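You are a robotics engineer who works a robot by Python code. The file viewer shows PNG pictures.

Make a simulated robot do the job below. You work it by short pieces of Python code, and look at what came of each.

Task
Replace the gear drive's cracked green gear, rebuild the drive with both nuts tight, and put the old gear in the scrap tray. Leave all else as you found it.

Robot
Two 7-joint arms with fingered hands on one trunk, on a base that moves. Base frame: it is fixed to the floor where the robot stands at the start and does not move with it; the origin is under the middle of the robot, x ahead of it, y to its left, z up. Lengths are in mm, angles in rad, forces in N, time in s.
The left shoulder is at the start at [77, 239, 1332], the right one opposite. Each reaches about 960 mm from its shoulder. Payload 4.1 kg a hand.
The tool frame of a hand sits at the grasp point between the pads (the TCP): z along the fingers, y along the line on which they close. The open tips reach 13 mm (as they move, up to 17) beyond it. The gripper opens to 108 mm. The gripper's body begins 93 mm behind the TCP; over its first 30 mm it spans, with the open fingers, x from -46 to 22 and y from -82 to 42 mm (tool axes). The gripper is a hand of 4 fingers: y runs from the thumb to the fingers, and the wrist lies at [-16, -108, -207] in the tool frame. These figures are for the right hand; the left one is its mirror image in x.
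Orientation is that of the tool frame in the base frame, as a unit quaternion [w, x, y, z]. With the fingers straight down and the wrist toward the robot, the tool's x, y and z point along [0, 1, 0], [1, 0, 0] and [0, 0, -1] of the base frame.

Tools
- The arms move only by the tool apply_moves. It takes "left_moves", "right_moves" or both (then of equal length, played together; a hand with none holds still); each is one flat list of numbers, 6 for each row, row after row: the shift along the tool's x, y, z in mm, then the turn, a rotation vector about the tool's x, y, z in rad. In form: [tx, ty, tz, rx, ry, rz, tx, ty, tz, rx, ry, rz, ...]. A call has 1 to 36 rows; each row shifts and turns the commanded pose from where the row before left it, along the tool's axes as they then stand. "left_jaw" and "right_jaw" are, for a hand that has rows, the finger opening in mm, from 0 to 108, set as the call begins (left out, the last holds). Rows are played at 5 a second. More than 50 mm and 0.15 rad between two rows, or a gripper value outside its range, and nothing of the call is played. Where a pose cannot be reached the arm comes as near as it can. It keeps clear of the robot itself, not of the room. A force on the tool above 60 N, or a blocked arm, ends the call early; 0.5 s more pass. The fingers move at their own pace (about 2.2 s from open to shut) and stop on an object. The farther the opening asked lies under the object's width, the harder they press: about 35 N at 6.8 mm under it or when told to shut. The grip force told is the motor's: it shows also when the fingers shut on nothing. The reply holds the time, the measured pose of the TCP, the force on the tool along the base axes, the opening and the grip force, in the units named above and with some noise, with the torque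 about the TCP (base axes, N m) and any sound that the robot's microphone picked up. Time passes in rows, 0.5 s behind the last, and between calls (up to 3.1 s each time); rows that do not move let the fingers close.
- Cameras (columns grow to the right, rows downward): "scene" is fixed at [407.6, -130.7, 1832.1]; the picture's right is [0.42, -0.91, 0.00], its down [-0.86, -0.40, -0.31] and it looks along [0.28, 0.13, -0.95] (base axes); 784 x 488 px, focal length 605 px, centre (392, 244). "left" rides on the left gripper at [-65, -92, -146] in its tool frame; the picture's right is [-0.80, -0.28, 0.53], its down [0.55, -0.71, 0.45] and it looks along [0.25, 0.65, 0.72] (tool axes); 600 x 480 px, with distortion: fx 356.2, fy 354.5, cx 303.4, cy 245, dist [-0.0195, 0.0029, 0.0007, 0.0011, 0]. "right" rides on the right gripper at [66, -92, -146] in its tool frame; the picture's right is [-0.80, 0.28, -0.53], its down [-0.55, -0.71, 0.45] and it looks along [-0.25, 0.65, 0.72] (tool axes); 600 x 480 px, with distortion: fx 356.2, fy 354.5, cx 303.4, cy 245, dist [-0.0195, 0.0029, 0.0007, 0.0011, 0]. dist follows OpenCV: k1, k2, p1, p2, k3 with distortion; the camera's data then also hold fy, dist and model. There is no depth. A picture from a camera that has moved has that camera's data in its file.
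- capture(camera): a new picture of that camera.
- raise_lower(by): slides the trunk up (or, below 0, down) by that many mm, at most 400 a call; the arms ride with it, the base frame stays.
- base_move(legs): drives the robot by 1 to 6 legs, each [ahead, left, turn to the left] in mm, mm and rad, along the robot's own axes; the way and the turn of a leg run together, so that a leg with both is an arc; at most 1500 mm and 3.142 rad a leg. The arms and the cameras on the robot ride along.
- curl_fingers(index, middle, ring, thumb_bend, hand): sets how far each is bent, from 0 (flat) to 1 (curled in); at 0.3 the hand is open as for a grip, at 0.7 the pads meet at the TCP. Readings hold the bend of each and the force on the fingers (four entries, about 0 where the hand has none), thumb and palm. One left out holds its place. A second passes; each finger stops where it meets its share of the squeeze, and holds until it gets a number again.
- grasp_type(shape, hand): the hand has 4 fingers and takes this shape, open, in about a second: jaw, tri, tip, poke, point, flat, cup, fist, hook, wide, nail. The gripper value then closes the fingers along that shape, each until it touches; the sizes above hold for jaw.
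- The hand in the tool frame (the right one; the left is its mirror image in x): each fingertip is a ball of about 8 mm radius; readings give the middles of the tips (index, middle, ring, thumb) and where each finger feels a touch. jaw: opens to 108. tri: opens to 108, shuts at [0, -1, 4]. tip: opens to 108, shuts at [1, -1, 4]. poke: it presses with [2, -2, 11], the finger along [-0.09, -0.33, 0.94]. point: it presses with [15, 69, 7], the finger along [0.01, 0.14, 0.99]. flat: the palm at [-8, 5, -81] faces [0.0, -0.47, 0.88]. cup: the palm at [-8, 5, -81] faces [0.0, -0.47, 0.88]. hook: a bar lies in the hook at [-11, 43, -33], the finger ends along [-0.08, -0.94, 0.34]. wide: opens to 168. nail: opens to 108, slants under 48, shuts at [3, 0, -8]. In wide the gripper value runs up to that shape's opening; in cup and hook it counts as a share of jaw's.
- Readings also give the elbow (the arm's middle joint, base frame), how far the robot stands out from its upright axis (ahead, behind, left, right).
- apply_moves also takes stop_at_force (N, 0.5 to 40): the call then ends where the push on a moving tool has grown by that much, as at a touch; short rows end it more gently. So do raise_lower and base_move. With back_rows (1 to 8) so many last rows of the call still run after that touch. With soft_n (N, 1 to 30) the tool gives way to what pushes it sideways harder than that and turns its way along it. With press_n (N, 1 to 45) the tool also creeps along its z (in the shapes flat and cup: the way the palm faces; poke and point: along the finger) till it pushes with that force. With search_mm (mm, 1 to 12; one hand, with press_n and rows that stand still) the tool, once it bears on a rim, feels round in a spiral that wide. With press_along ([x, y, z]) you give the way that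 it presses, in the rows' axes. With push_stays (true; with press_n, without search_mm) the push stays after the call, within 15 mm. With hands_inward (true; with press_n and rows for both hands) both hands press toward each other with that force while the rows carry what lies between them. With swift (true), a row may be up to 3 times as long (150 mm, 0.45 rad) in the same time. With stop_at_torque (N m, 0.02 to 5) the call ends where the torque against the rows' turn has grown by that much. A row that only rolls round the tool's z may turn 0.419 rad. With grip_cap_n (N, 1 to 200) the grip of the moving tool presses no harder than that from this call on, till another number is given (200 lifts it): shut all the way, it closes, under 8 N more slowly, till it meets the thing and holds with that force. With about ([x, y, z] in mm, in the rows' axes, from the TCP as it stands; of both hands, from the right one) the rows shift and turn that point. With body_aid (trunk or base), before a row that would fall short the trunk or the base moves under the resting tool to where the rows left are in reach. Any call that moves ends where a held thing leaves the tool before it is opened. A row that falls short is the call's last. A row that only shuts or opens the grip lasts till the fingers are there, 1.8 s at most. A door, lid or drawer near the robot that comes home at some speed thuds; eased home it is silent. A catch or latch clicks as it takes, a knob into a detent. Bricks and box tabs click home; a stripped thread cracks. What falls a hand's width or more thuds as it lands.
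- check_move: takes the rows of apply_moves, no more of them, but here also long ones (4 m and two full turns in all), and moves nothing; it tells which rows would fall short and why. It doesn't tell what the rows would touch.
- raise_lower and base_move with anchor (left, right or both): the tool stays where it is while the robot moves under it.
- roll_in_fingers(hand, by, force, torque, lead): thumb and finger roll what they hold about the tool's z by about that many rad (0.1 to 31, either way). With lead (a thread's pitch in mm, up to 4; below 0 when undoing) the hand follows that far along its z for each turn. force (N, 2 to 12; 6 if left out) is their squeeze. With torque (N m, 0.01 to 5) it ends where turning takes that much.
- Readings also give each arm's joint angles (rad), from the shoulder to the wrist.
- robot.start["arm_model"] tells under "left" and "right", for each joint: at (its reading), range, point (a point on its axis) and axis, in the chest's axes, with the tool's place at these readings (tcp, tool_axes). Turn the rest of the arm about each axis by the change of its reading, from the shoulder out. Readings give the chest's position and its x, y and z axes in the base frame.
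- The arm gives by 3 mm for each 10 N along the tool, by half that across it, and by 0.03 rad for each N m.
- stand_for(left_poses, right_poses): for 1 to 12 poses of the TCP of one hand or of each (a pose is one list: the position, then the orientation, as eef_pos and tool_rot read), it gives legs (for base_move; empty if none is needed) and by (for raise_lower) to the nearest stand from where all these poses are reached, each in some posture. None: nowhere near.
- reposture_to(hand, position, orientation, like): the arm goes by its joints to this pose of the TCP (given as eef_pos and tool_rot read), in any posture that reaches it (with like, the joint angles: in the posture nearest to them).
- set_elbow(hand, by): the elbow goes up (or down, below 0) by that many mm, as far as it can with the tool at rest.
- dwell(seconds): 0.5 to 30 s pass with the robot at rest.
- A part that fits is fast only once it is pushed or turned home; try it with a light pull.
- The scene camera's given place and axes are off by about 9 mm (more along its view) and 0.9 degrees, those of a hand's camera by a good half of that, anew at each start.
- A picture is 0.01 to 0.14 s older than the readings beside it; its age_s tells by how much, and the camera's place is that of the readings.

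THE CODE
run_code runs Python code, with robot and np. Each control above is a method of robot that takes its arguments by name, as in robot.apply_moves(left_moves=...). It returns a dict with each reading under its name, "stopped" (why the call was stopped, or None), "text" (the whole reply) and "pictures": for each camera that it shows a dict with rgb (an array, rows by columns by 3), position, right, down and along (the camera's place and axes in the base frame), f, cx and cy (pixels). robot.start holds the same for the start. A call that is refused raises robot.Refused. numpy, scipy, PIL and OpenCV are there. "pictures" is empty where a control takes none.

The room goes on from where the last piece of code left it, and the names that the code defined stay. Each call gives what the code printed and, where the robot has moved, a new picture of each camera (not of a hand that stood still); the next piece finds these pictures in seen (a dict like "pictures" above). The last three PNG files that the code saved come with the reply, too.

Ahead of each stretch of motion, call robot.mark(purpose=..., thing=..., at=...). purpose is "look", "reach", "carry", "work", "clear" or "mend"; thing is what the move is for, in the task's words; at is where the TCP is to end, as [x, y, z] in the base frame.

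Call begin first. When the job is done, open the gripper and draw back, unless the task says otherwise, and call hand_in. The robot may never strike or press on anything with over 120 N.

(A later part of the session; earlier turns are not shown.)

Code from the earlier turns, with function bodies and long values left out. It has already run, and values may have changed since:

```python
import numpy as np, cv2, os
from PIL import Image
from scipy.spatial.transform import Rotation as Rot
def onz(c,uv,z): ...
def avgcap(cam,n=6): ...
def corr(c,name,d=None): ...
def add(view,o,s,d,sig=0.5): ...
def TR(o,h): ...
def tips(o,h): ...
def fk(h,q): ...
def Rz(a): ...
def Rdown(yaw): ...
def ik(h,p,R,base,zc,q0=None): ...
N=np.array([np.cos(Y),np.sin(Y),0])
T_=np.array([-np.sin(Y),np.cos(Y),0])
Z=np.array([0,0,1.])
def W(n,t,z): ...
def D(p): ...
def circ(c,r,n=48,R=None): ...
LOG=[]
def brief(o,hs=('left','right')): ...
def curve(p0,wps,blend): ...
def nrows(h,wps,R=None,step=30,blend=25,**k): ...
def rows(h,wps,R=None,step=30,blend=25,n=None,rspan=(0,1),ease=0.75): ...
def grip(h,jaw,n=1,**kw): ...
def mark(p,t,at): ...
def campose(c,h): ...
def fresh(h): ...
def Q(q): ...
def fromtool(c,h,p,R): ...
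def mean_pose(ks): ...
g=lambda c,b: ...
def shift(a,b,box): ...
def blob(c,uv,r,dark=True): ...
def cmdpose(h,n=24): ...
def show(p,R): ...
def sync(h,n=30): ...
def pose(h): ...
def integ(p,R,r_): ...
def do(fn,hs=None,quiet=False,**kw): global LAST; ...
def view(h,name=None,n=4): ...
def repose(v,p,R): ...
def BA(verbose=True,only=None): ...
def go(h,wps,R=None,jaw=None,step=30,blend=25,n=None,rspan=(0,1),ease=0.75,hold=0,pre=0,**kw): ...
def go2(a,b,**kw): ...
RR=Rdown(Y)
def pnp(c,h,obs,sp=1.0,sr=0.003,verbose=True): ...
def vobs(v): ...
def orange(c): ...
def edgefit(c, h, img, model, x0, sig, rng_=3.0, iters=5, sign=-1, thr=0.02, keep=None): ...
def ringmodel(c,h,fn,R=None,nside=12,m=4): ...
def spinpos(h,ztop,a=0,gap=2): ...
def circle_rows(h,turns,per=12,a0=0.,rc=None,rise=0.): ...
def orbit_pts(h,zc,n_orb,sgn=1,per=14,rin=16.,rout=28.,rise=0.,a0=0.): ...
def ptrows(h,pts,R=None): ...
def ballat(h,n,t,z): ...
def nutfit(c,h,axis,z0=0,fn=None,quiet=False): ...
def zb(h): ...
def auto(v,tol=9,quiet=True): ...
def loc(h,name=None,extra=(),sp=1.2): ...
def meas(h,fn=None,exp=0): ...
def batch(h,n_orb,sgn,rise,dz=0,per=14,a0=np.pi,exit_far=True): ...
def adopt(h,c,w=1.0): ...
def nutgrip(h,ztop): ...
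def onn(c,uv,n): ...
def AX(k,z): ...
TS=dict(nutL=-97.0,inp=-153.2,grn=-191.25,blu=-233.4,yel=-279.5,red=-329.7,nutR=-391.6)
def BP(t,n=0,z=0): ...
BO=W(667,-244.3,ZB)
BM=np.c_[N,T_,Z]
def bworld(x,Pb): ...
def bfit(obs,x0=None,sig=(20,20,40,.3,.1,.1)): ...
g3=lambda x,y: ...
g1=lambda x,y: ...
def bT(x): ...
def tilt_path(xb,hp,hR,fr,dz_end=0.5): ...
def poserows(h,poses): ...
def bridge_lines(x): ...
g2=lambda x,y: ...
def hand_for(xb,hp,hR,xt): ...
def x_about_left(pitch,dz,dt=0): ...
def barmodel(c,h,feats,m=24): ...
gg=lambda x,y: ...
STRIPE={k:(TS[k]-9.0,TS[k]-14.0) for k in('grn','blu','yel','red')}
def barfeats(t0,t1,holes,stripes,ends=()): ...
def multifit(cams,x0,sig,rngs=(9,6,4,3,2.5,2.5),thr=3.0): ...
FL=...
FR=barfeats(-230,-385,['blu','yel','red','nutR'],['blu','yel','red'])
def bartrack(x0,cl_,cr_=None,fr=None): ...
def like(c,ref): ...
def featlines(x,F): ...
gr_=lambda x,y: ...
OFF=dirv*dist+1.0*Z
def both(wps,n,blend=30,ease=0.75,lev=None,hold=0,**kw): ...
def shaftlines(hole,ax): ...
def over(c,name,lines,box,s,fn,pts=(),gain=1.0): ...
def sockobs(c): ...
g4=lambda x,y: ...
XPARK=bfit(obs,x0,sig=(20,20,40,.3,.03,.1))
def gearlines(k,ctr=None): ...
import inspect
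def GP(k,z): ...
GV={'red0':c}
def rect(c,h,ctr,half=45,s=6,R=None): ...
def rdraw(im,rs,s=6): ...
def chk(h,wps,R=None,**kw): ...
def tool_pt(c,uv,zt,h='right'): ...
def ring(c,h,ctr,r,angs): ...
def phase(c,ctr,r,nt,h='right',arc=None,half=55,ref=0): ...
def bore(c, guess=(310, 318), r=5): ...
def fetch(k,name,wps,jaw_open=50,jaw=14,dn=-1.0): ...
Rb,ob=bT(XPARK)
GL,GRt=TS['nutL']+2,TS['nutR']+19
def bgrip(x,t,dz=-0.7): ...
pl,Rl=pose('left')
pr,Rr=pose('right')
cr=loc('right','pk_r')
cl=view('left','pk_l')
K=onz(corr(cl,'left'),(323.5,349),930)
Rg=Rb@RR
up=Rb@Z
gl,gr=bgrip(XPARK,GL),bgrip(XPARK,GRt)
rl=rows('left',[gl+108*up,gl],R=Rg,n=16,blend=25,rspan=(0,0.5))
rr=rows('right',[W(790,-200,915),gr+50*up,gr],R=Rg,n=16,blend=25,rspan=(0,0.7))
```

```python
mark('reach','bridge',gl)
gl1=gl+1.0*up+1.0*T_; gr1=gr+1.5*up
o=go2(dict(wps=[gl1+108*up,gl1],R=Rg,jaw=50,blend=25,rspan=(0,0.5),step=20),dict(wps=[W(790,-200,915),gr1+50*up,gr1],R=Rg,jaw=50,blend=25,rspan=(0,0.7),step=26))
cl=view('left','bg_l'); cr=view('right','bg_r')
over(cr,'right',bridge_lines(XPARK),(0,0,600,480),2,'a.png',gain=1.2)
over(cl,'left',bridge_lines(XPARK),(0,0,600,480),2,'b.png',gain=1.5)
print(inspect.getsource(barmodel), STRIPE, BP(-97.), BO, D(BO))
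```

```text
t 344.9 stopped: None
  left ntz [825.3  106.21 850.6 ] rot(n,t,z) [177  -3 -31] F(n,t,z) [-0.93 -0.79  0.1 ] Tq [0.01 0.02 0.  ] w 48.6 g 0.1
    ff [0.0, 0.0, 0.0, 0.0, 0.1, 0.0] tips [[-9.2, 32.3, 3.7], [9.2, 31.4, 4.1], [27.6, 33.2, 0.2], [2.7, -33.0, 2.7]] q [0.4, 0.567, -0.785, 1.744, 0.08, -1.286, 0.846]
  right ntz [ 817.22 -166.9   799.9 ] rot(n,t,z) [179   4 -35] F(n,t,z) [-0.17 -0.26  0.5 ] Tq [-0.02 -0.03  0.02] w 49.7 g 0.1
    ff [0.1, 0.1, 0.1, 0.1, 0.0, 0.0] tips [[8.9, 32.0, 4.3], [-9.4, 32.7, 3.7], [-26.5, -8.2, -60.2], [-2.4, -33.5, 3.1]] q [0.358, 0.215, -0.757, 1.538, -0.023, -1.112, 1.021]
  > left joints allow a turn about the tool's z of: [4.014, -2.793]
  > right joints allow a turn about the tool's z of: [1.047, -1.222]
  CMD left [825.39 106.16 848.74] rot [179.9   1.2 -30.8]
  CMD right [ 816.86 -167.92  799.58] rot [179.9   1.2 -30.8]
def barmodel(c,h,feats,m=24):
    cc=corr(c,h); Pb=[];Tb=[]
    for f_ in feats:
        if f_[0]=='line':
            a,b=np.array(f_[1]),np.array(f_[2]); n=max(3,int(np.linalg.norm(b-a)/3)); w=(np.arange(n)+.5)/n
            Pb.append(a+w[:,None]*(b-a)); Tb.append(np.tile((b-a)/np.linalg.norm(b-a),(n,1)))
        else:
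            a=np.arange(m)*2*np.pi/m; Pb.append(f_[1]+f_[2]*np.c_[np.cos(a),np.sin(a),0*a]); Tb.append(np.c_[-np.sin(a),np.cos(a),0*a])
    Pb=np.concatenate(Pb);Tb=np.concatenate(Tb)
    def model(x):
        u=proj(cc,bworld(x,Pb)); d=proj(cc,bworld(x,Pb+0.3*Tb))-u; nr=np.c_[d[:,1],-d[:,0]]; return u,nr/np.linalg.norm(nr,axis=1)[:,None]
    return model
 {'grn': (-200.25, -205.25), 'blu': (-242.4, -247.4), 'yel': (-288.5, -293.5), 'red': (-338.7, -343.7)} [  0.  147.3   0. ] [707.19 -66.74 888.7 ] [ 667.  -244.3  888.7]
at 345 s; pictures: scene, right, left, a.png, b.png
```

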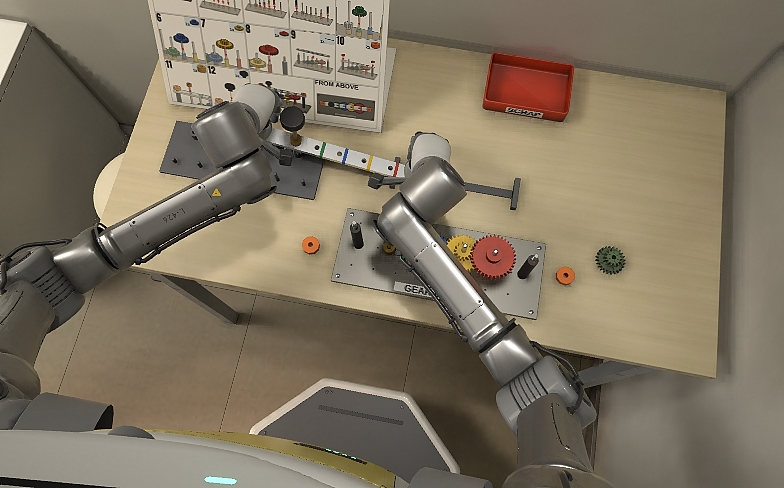

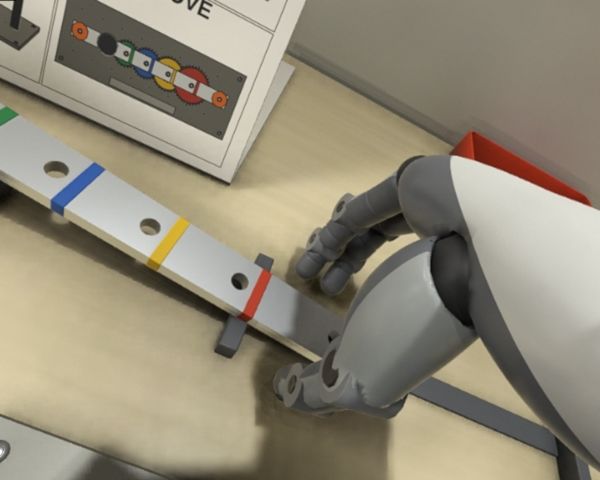

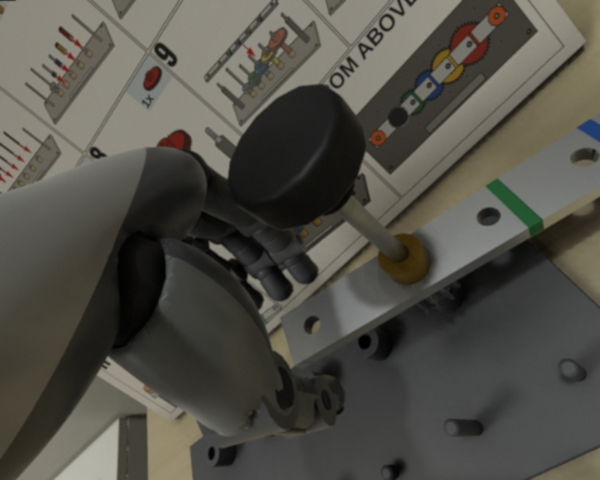

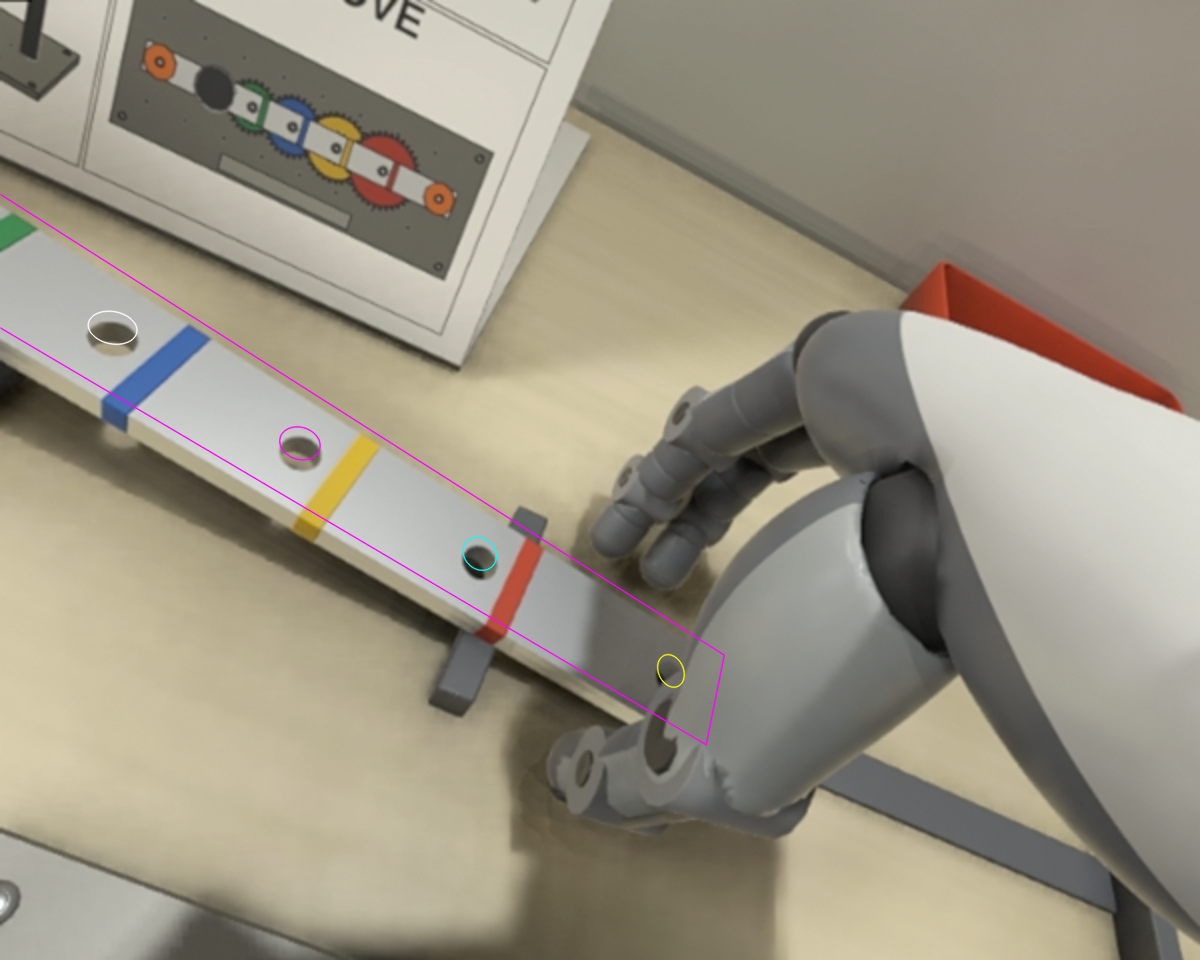

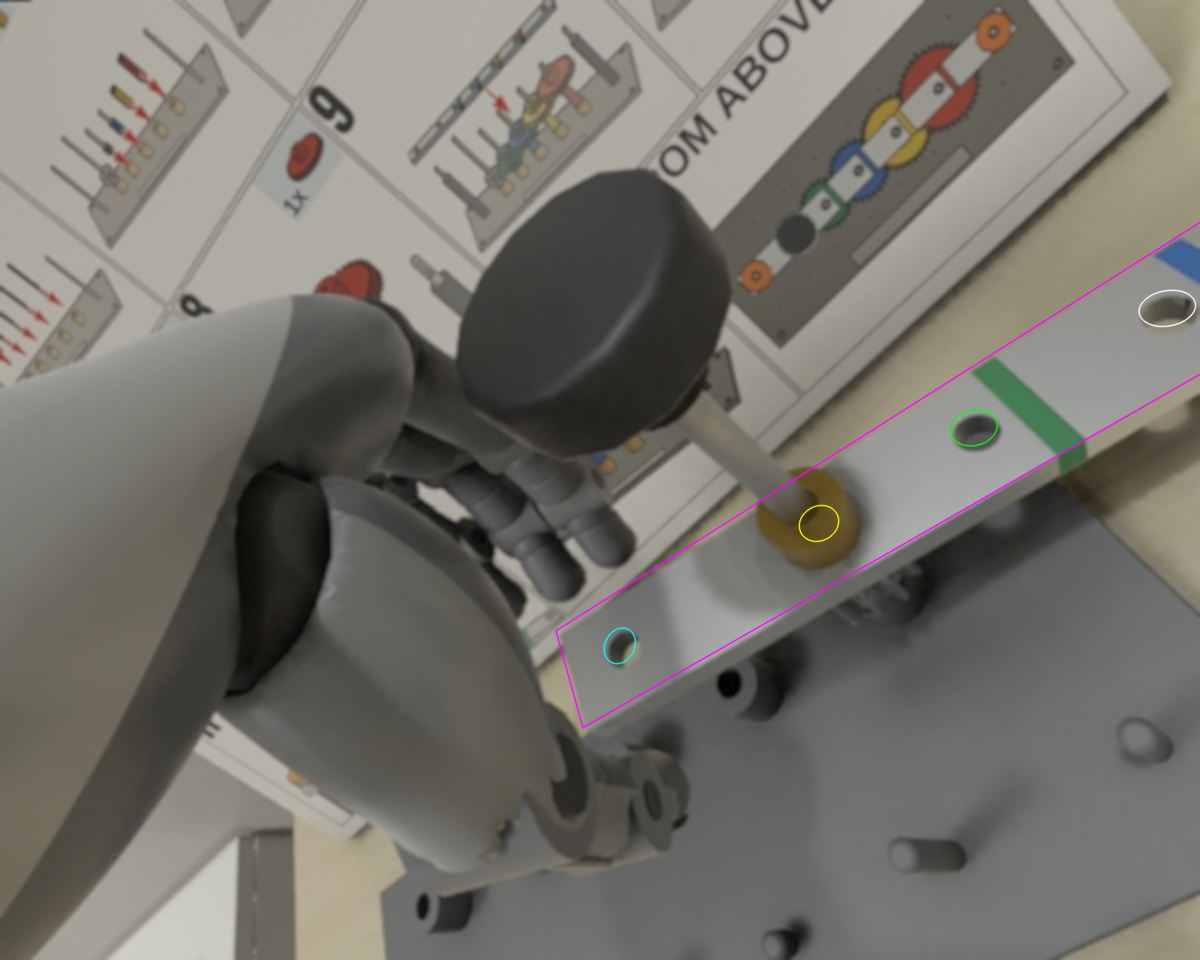

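```python
FL2=barfeats(-172,-236,['nutL','grn'],['grn'],ends=(-81,))+[('line',BP(-82,-14),BP(-140,-14)),('line',BP(-82,14),BP(-128,14))]
FR2=barfeats(-212,-372,['blu','yel','red'],['blu','yel','red'])
def relfit(c,h,F,x0,sig=(10,10,10,.05,.015,.05),rngs=(9,6,4,3,2.5,2.5)):
    x,e,n=multifit([(c,barmodel(c,h,F))],x0,np.array(sig),rngs=rngs)
    Rb_,ob_=bT(x); q=BM.T@(Rb_.T@(c['tp']-ob_)); q[1]+=-244.3
    rv=BM.T@Rot.from_matrix(Rb_.T@c['tR']@RR.T).as_rotvec()
    print(h,'x',x[:3].round(2),(x[3:]*1000).round(1),'err %.2f'%e,'| hand in bar',q.round(2),(rv*1000).round(1)); return x,q
xl,ql=relfit(cl,'left',FL2,XPARK); xr,qr=relfit(cr,'right',FR2,XPARK)
over(cr,'right',featlines(xr,FR2),(0,80,400,420),3,'a.png',gain=1.2)
over(cl,'left',featlines(xl,FL2),(240,100,600,400),3,'b.png',gain=1.5)
```

```text
left x [153.51 202.97 -69.05] [183.7 -17.8 -29.6] err 0.11 | hand in bar [  0.73 -93.9    1.59] [-5.1 17.5 -1.9]
right x [151.96 201.66 -68.22] [182.4 -10.4 -27.7] err 0.11 | hand in bar [   1.32 -371.31    2.18] [-3.6 12.5 -5.2]
at 345 s; pictures: a.png, b.png
```

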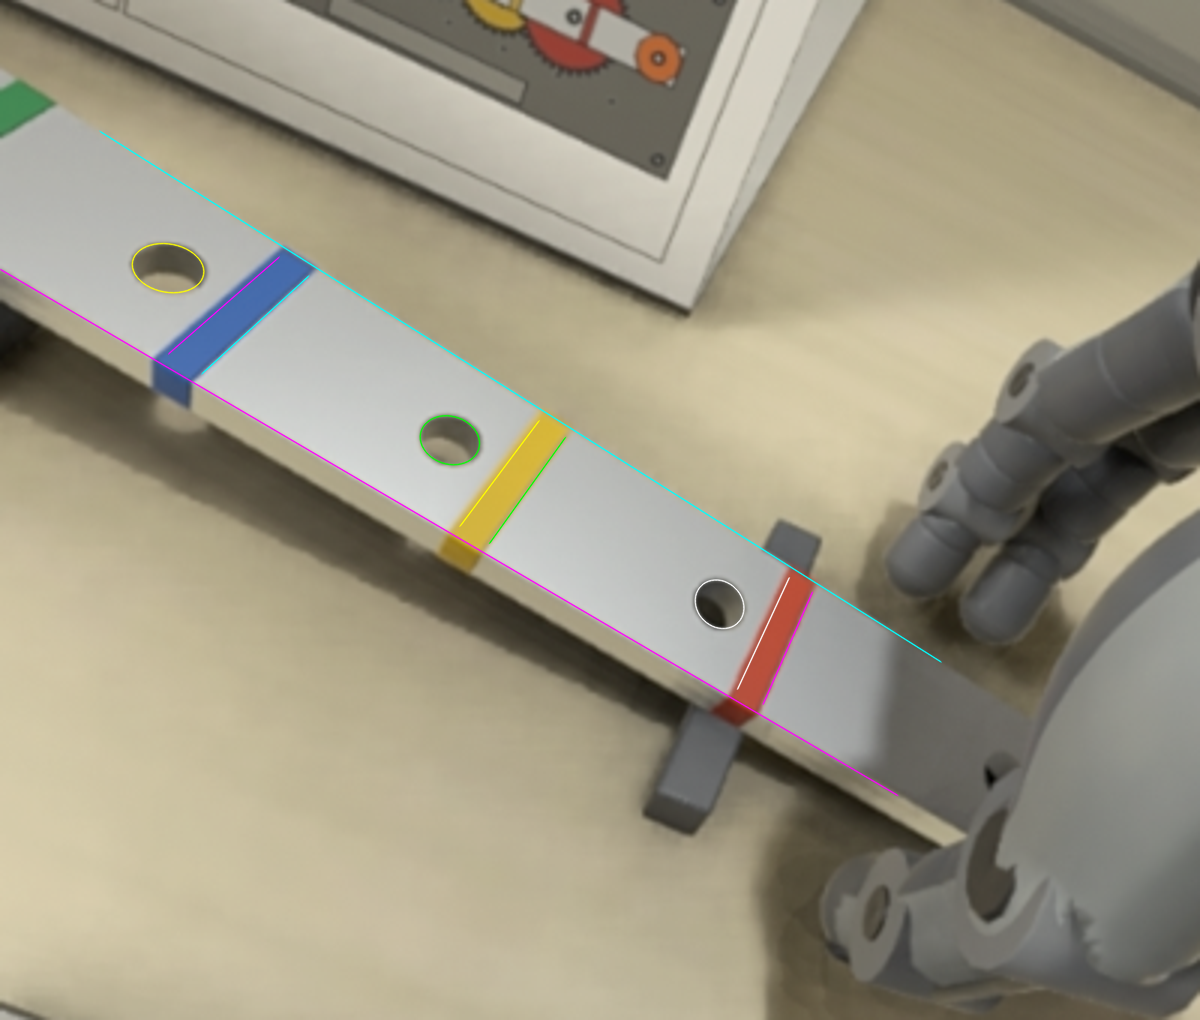

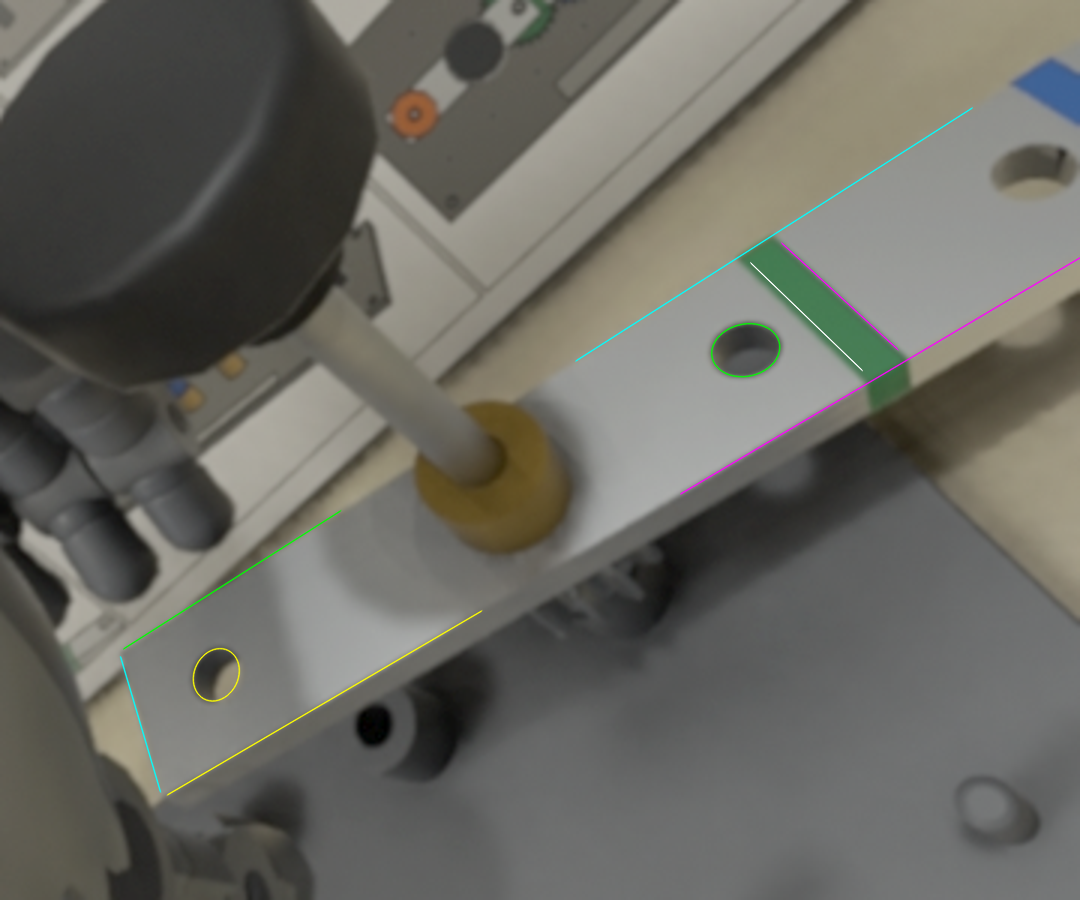

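```python
pl,Rl=pose('left'); pr,Rr=pose('right')
dl=Rb@BM@(np.array([0.4,GL,-0.7])-ql); dr=Rb@BM@(np.array([0.4,GRt,-0.7])-qr)
mark('reach','bridge',pl+dl)
o=do('apply_moves',left_moves=ptrows('left',[pl+dl]*6),right_moves=ptrows('right',[pr+dr]*6),left_jaw=12.0,right_jaw=12.0,grip_cap_n=14)
cl=view('left','bg_l2'); cr=view('right','bg_r2')
xl,ql=relfit(cl,'left',FL2,xl); xr,qr=relfit(cr,'right',barfeats(-212,-352,['blu','yel','red'],['blu','yel','red']),xr)
over(cr,'right',featlines(xr,FR2),(0,80,400,420),3,'a.png',gain=1.2)
over(cl,'left',featlines(xl,FL2),(240,100,600,400),3,'b.png',gain=1.5)
```

```text
t 346.6 stopped: None
  left ntz [823.8  105.99 847.3 ] rot(n,t,z) [177  -3 -31] F(n,t,z) [-0.99  0.16 -0.5 ] Tq [ 0.01 -0.01  0.  ] w 24.3 g 13.8
    ff [6.8, 5.0, 0.0, 0.1, 11.9, 0.1] tips [[-8.7, 18.9, 3.8], [10.2, 19.8, 4.4], [26.7, 16.0, 0.3], [1.0, -18.5, 2.5]] q [0.396, 0.564, -0.787, 1.738, 0.077, -1.281, 0.848]
  right ntz [ 817.68 -169.09  796.9 ] rot(n,t,z) [179   4 -35] F(n,t,z) [-0.82  0.01 -0.7 ] Tq [-0.01 -0.01 -0.03] w 22.1 g 13.4
    ff [8.1, 6.0, 0.0, 0.1, 14.2, 0.1] tips [[9.6, 17.5, 5.0], [-9.5, 19.2, 3.9], [-27.0, -8.5, -67.3], [-0.5, -19.9, 3.3]] q [0.353, 0.215, -0.759, 1.532, -0.026, -1.105, 1.021]
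  > left_mean force: [0.27, 0.01, 0.31]
  > left_touch: [[-8.8, 14.8, 4.1], [9.9, 14.6, 3.7], -, [0.7, -13.2, 2.2]]
  > right_mean force: [-0.11, -0.2, 0.04]
  > right_touch: [[9.3, 12.9, 4.3], [-9.3, 13.5, 4.0], -, [-0.8, -14.7, 2.0]]
  > left joints allow a turn about the tool's z of: [4.014, -2.793]
  > right joints allow a turn about the tool's z of: [1.047, -1.222]
  CMD left [825.03 105.49 846.29] rot [179.9   1.2 -30.8]
  CMD right [ 815.91 -168.65  796.52] rot [179.9   1.2 -30.8]
left x [153.04 202.69 -68.04] [180.4  11.6 -32.5] err 0.12 | hand in bar [  0.02 -94.9   -1.16] [ -0.8 -12.1   2.6]
right x [151.43 202.49 -68.09] [183.6  15.3 -28.1] err 0.11 | hand in bar [   1.27 -373.43   -0.54] [ -4.9 -13.3  -3.7]
at 347 s; pictures: scene, right, left, a.png, b.png
```

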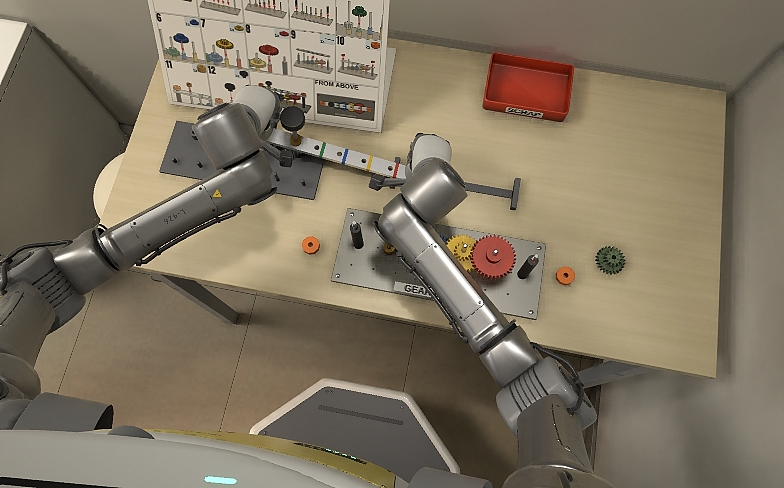

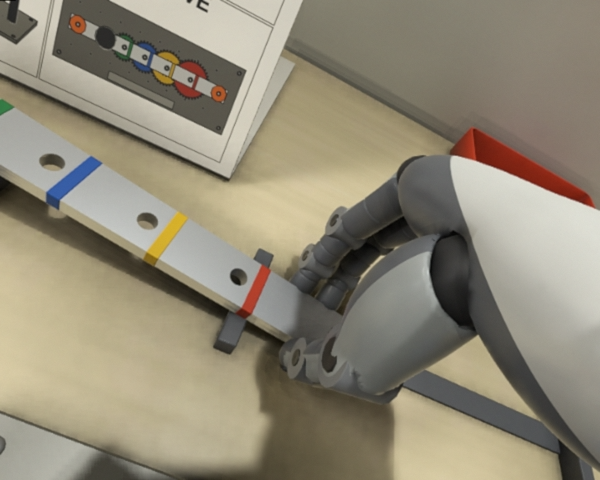

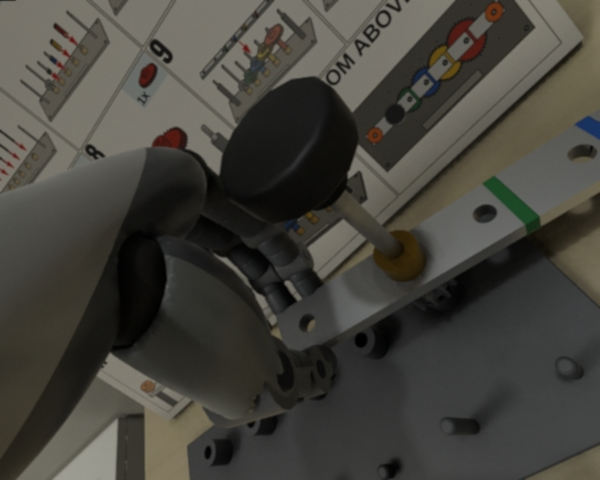

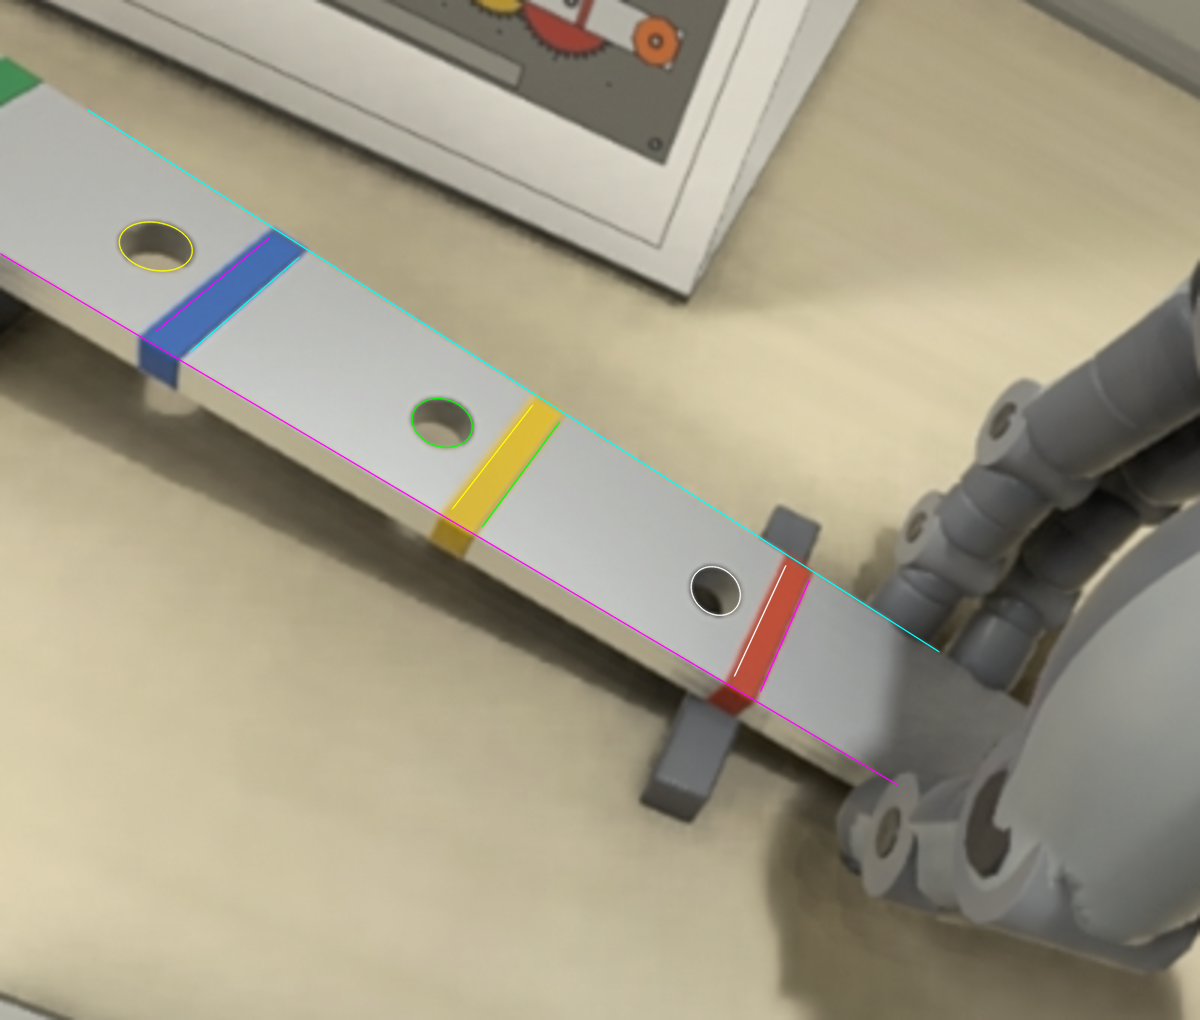

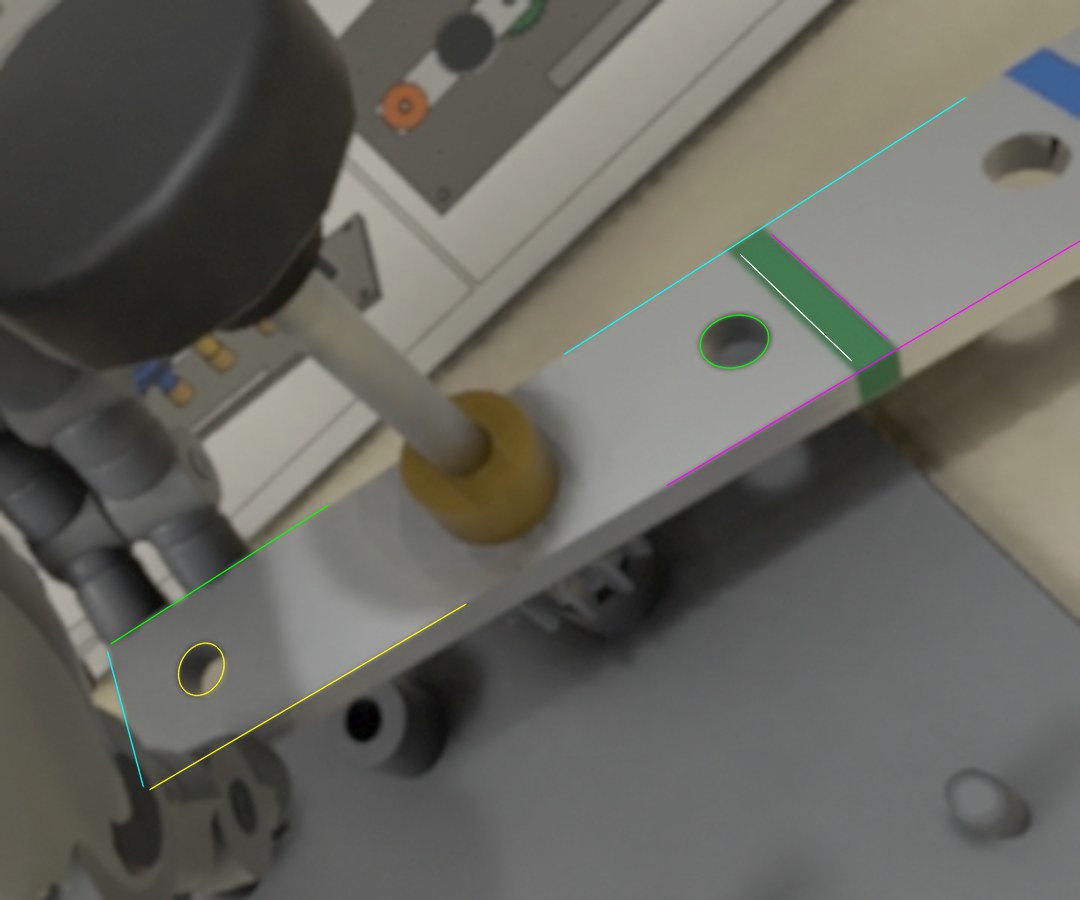

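```python
def rigid(H0,path):
    # path: list of (hole position, world rotation applied)
    kw={}
    for h in('left','right'):
        p,R=pose(h); kw[h+'_moves']=poserows(h,[(Hh+Q@(p-H0),Q@R) for Hh,Q in path])
    return kw
H0=bworld((xl+xr)/2,BP(TS['inp'])+[0,0,-4])[0]; print(D(H0))
rv=Rot.from_matrix(Rb.T).as_rotvec(); H1=W(822.2,51.6,0); path=[]
sm=lambda u:3*u*u-2*u**3
n1,n2=6,11
for i in range(1,n1+1):
    u=sm(i/n1); Hh=H0+(H1-H0)*u; Hh[2]=H0[2]+12*(i/n1)**1.5; path.append((Hh,Rot.from_rotvec(rv*u).as_matrix()))
zs=[H0[2]+12+d for d in(7,15,24,32,39,45,52,62,73,82,86)]
for z in zs: path.append((np.r_[H1[:2],z],Rb.T))
kw=rigid(H0,path); mark('carry','bridge',path[-1][0]+58*T_)
o=do('apply_moves',**kw)
cl=view('left','bu_l'); cr=loc('right','bu_r')
Hh=D(path[-1][0]); X1=np.array([Hh[0]-667,Hh[1]-TS['inp'],Hh[2]+4-888.7,0,0,0.])
FR3=barfeats(-212,-352,['blu','yel','red'],['blu','yel','red'])
xl,ql=relfit(cl,'left',FL2,X1); xr,qr=relfit(cr,'right',FR3,X1)
hole=bworld(xl,BP(TS['inp'])+[0,0,-4])[0]
over(cl,'left',featlines(xl,FL2)+shaftlines(hole,Z),(240,100,600,480),3,'b.png',gain=1.5)
```

```text
[822.04  48.57 833.17]
t 350.6 stopped: None
  left ntz [823.89 109.48 932.4 ] rot(n,t,z) [ 4 -2  1] F(n,t,z) [ 0.4   0.72 -1.  ] Tq [ 0.01 -0.01 -0.02] w 23.3 g 13.6
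    ff [6.7, 4.6, 0.0, 0.0, 11.3, 0.0] tips [[-8.7, 18.9, 3.8], [10.2, 19.8, 4.4], [26.7, 16.0, 0.3], [1.0, -18.5, 2.5]] q [0.417, 0.653, -0.644, 1.951, 0.297, -1.382, 0.867]
  right ntz [ 824.4  -168.69  934.3 ] rot(n,t,z) [ 0 -3  0] F(n,t,z) [ 0.07 -0.53 -0.9 ] Tq [-0.01  0.   -0.05] w 21.1 g 13.9
    ff [7.4, 6.0, 0.0, 0.0, 13.2, 0.0] tips [[10.0, 17.4, 4.6], [-9.0, 18.3, 4.4], [-26.8, -5.3, -70.8], [-0.5, -19.9, 3.3]] q [0.517, 0.218, -0.745, 1.785, 0.007, -1.569, 0.911]
  > left_touch: [[-8.9, 15.2, 4.6], [10.0, 14.6, 3.5], -, [0.6, -13.2, 3.0]]
  > right_touch: [[10.1, 13.5, 5.1], [-9.3, 13.4, 4.6], -, [-1.2, -15.0, 3.0]]
  > left joints allow a turn about the tool's z of: [4.014, -1.745]
  > right joints allow a turn about the tool's z of: [1.047, -4.189]
  CMD left [823.39 110.02 933.89] rot [-0. -0. -0.]
  CMD right [ 822.84 -168.76  933.98] rot [-0. -0. -0.]
no landmarks
left x [154.63 205.09  47.1 ] [ -8.    1.  -10.3] err 0.27 | hand in bar [  0.22 -95.05  -0.71] [ 9.5 -1.6 10.6]
right x [155.38 204.86  45.78] [ 0.3  7.8 -7.1] err 0.13 | hand in bar [   1.37 -373.61   -0.45] [-1.9 -9.   6.7]
at 351 s; pictures: scene, right, left, b.png
```

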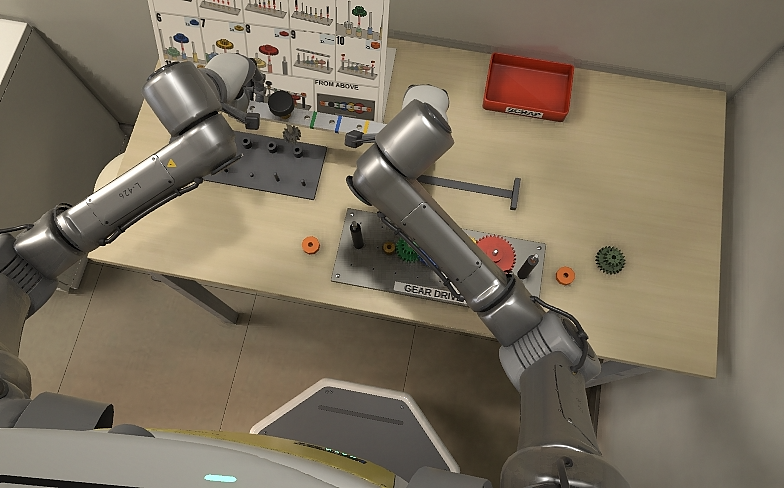

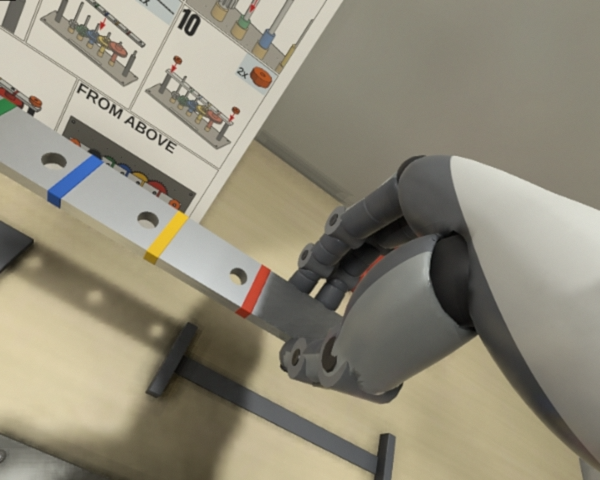

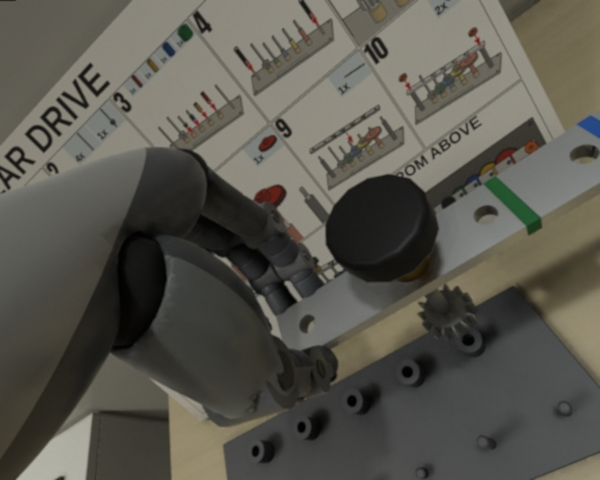

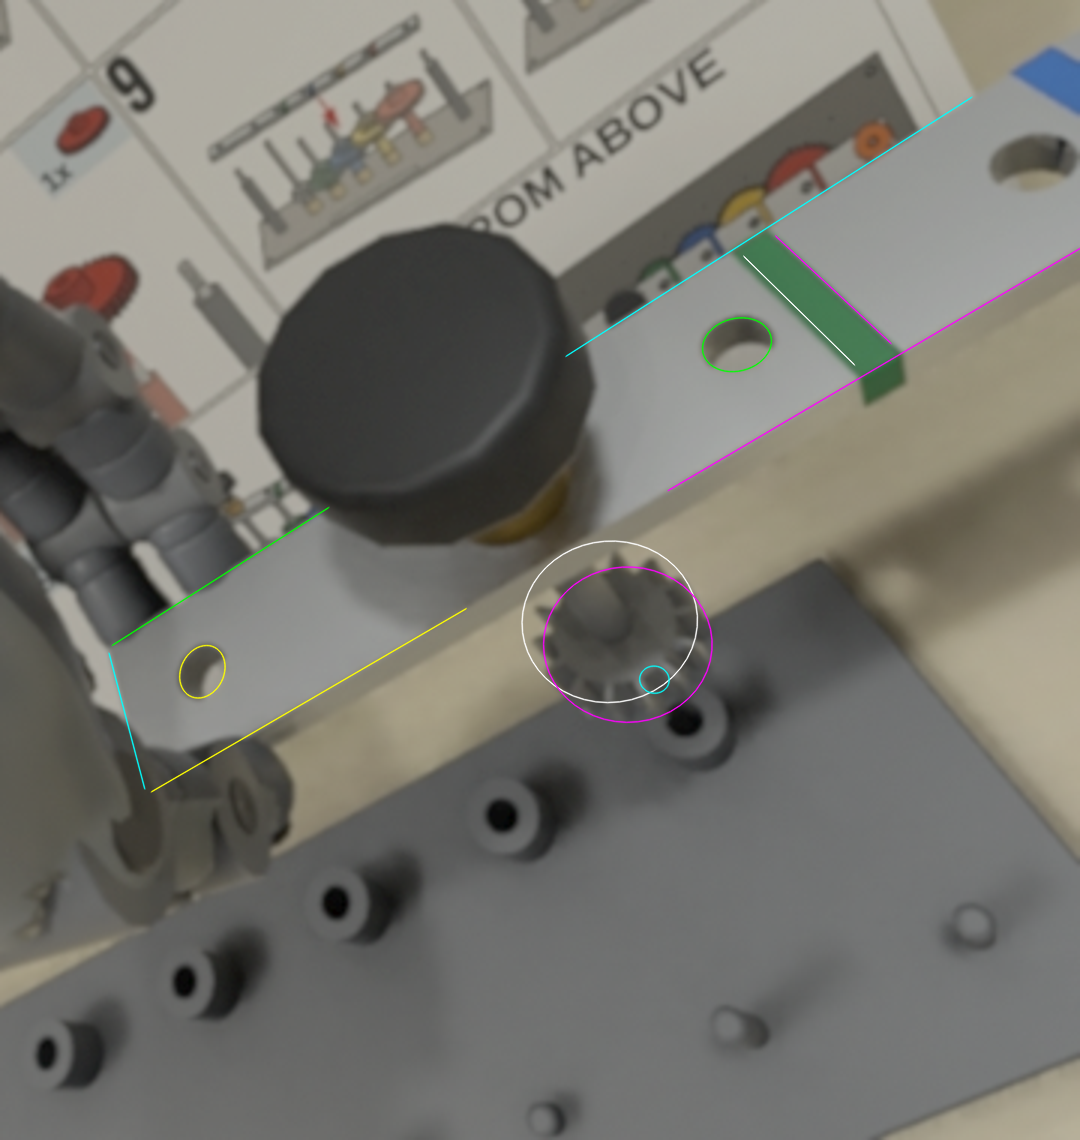

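```python
def barpose(ql,qr):
    # bridge pose from the two commanded TCPs and their places on the bar
    a=D(pose('left')[0])-[ql[0],0,ql[2]]; b=D(pose('right')[0])-[qr[0],0,qr[2]]
    L=ql[1]-qr[1]; w=(ql[1]-TS['inp'])/L; hole=a+(b-a)*w; hole[1]=((a[1]-ql[1])+(b[1]-qr[1]))/2+TS['inp']
    return hole,(a[2]-b[2])/L,-(a[0]-b[0])/L
QL=np.array([0.15,-95.0,-0.9]); QR=np.array([1.3,-373.5,-0.5])
hole,pit,yaw=barpose(QL,QR); print(hole,pit,yaw)
H0=W(*hole); C,s_=curve(H0,[W(775,-140,938),W(700,-153.2,936),W(667,-153.2,934),W(667,-153.2,921)],14)
C,s_=curve(H0,[W(760,-150,938),W(667,-153.2,933)],60); n=13; path=[]
rv=-(pit*N+yaw*Z)
for i in range(1,n+1):
    u=i/n; u=0.2*u+0.8*sm(u); path.append((np.array([np.interp(u*s_[-1],s_,C[:,j]) for j in range(3)]),Rot.from_rotvec(rv*u).as_matrix()))
path[-1]=(W(667,-153.2,929),path[-1][1]); path.append((W(667,-153.2,923),path[-1][1])); path.append((W(667,-153.2,920),path[-1][1]))
print(np.array([D(a) for a,b in path]).round(0).tolist())
kw=rigid(H0,path); print(robot.check_move(**kw)['text'].split('\n')[0])
mark('carry','bridge',W(667,-95,919))
o=do('apply_moves',**kw)
cl=loc('left','bo_l'); cr=loc('right','bo_r')
X1=np.array([0,0,920-888.7,0,0,0.])
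xl,ql=relfit(cl,'left',FL2,X1); xr,qr=relfit(cr,'right',FR3,X1)
hole=bworld(xl,BP(TS['inp'])+[0,0,-4])[0]
over(cl,'left',featlines(xl,FL2)+shaftlines(hole-1.5*Z,Z)+[circ(AX('inp',806),4.3),circ(AX('inp',806),10),circ(AX('nutL',904.8),3),circ(AX('nutL',880.7),9)],(240,100,600,480),3,'b.png',gain=1.5)
over(cr,'right',featlines(xr,FR3)+[circ(AX(k,889),4) for k in('grn','blu','yel','red')]+[circ(AX('nutR',904.8),3),circ(AX('nutR',880.7),9)],(0,100,400,460),3,'a.png',gain=1.2)
```

```text
[822.89  51.68 934.73] 0.0011180874509641994 -0.006131661419068212
[[820.0, 44.0, 935.0], [816.0, 29.0, 935.0], [810.0, 9.0, 935.0], [802.0, -15.0, 936.0], [793.0, -43.0, 936.0], [784.0, -72.0, 937.0], [775.0, -101.0, 937.0], [759.0, -127.0, 937.0], [736.0, -144.0, 936.0], [712.0, -151.0, 935.0], [691.0, -152.0, 934.0], [675.0, -153.0, 933.0], [667.0, -153.0, 929.0], [667.0, -153.0, 923.0], [667.0, -153.0, 920.0]]
every row is in reach
t 354.9 stopped: None
  left ntz [669.04 -96.11 918.4 ] rot(n,t,z) [ 4 -2  1] F(n,t,z) [-1.26  0.33 -1.5 ] Tq [ 0.    0.01 -0.03] w 23.3 g 14.0
    ff [6.7, 4.6, 0.0, 0.1, 11.7, 0.0] tips [[-8.7, 18.9, 3.8], [10.2, 19.8, 4.4], [26.7, 16.0, 0.3], [1.0, -18.5, 2.5]] q [0.349, 0.309, -1.056, 2.129, -0.152, -1.752, 1.14]
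  right ntz [ 669.41 -374.04  921.2 ] rot(n,t,z) [-1  2 -2] F(n,t,z) [ 0.05 -0.22 -0.4 ] Tq [ 0.03 -0.01 -0.02] w 21.3 g 14.0
    ff [8.1, 5.7, 0.0, 0.0, 13.9, 0.1] tips [[9.3, 18.3, 5.6], [-9.0, 18.3, 4.4], [-26.8, -5.3, -70.8], [-1.6, -20.6, 2.5]] q [-0.002, 0.602, -0.531, 2.332, 0.082, -1.485, 0.771]
  > left_touch: [[-9.1, 15.5, 4.3], [10.1, 15.3, 3.9], -, [0.7, -13.0, 3.0]]
  > right_touch: [[9.2, 12.9, 5.7], [-9.3, 13.3, 3.5], -, [-0.9, -15.6, 2.8]]
  > left joints allow a turn about the tool's z of: [5.934, -0.698]
  > right joints allow a turn about the tool's z of: [1.396, -5.236]
  CMD left [667.15 -94.86 919.1 ] rot [-1.1 -0.   6.1]
  CMD right [ 668.3  -373.63  919.5 ] rot [-1.1 -0.   6.1]
pnp left 3 pts: shift [ 0.52 -0.2  -0.56] rot [ 0.2 -0.5 -1.7] rms 0.10 -> [667.67 -95.06 918.54] rot [ 2.  -1.5  2.3]
pnp right 3 pts: shift [ 0.62 -0.65  0.1 ] rot [-0.  -0.5 -2.3] rms 0.10 -> [ 668.92 -374.29  919.6 ] rot [-0.6  0.   1.5]
left x [ 0.33 -0.09 31.84] [-9.5 -1.4  0.3] err 0.12 | hand in bar [  0.38 -94.96  -0.58] [11.5 -0.1  2. ]
right x [ 0.04 -0.81 31.12] [-1.   3.5  3.2] err 0.11 | hand in bar [   1.47 -373.48   -0.35] [ 0.4 -3.5 -1.7]
at 355 s; pictures: scene, right, left, b.png, a.png
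```

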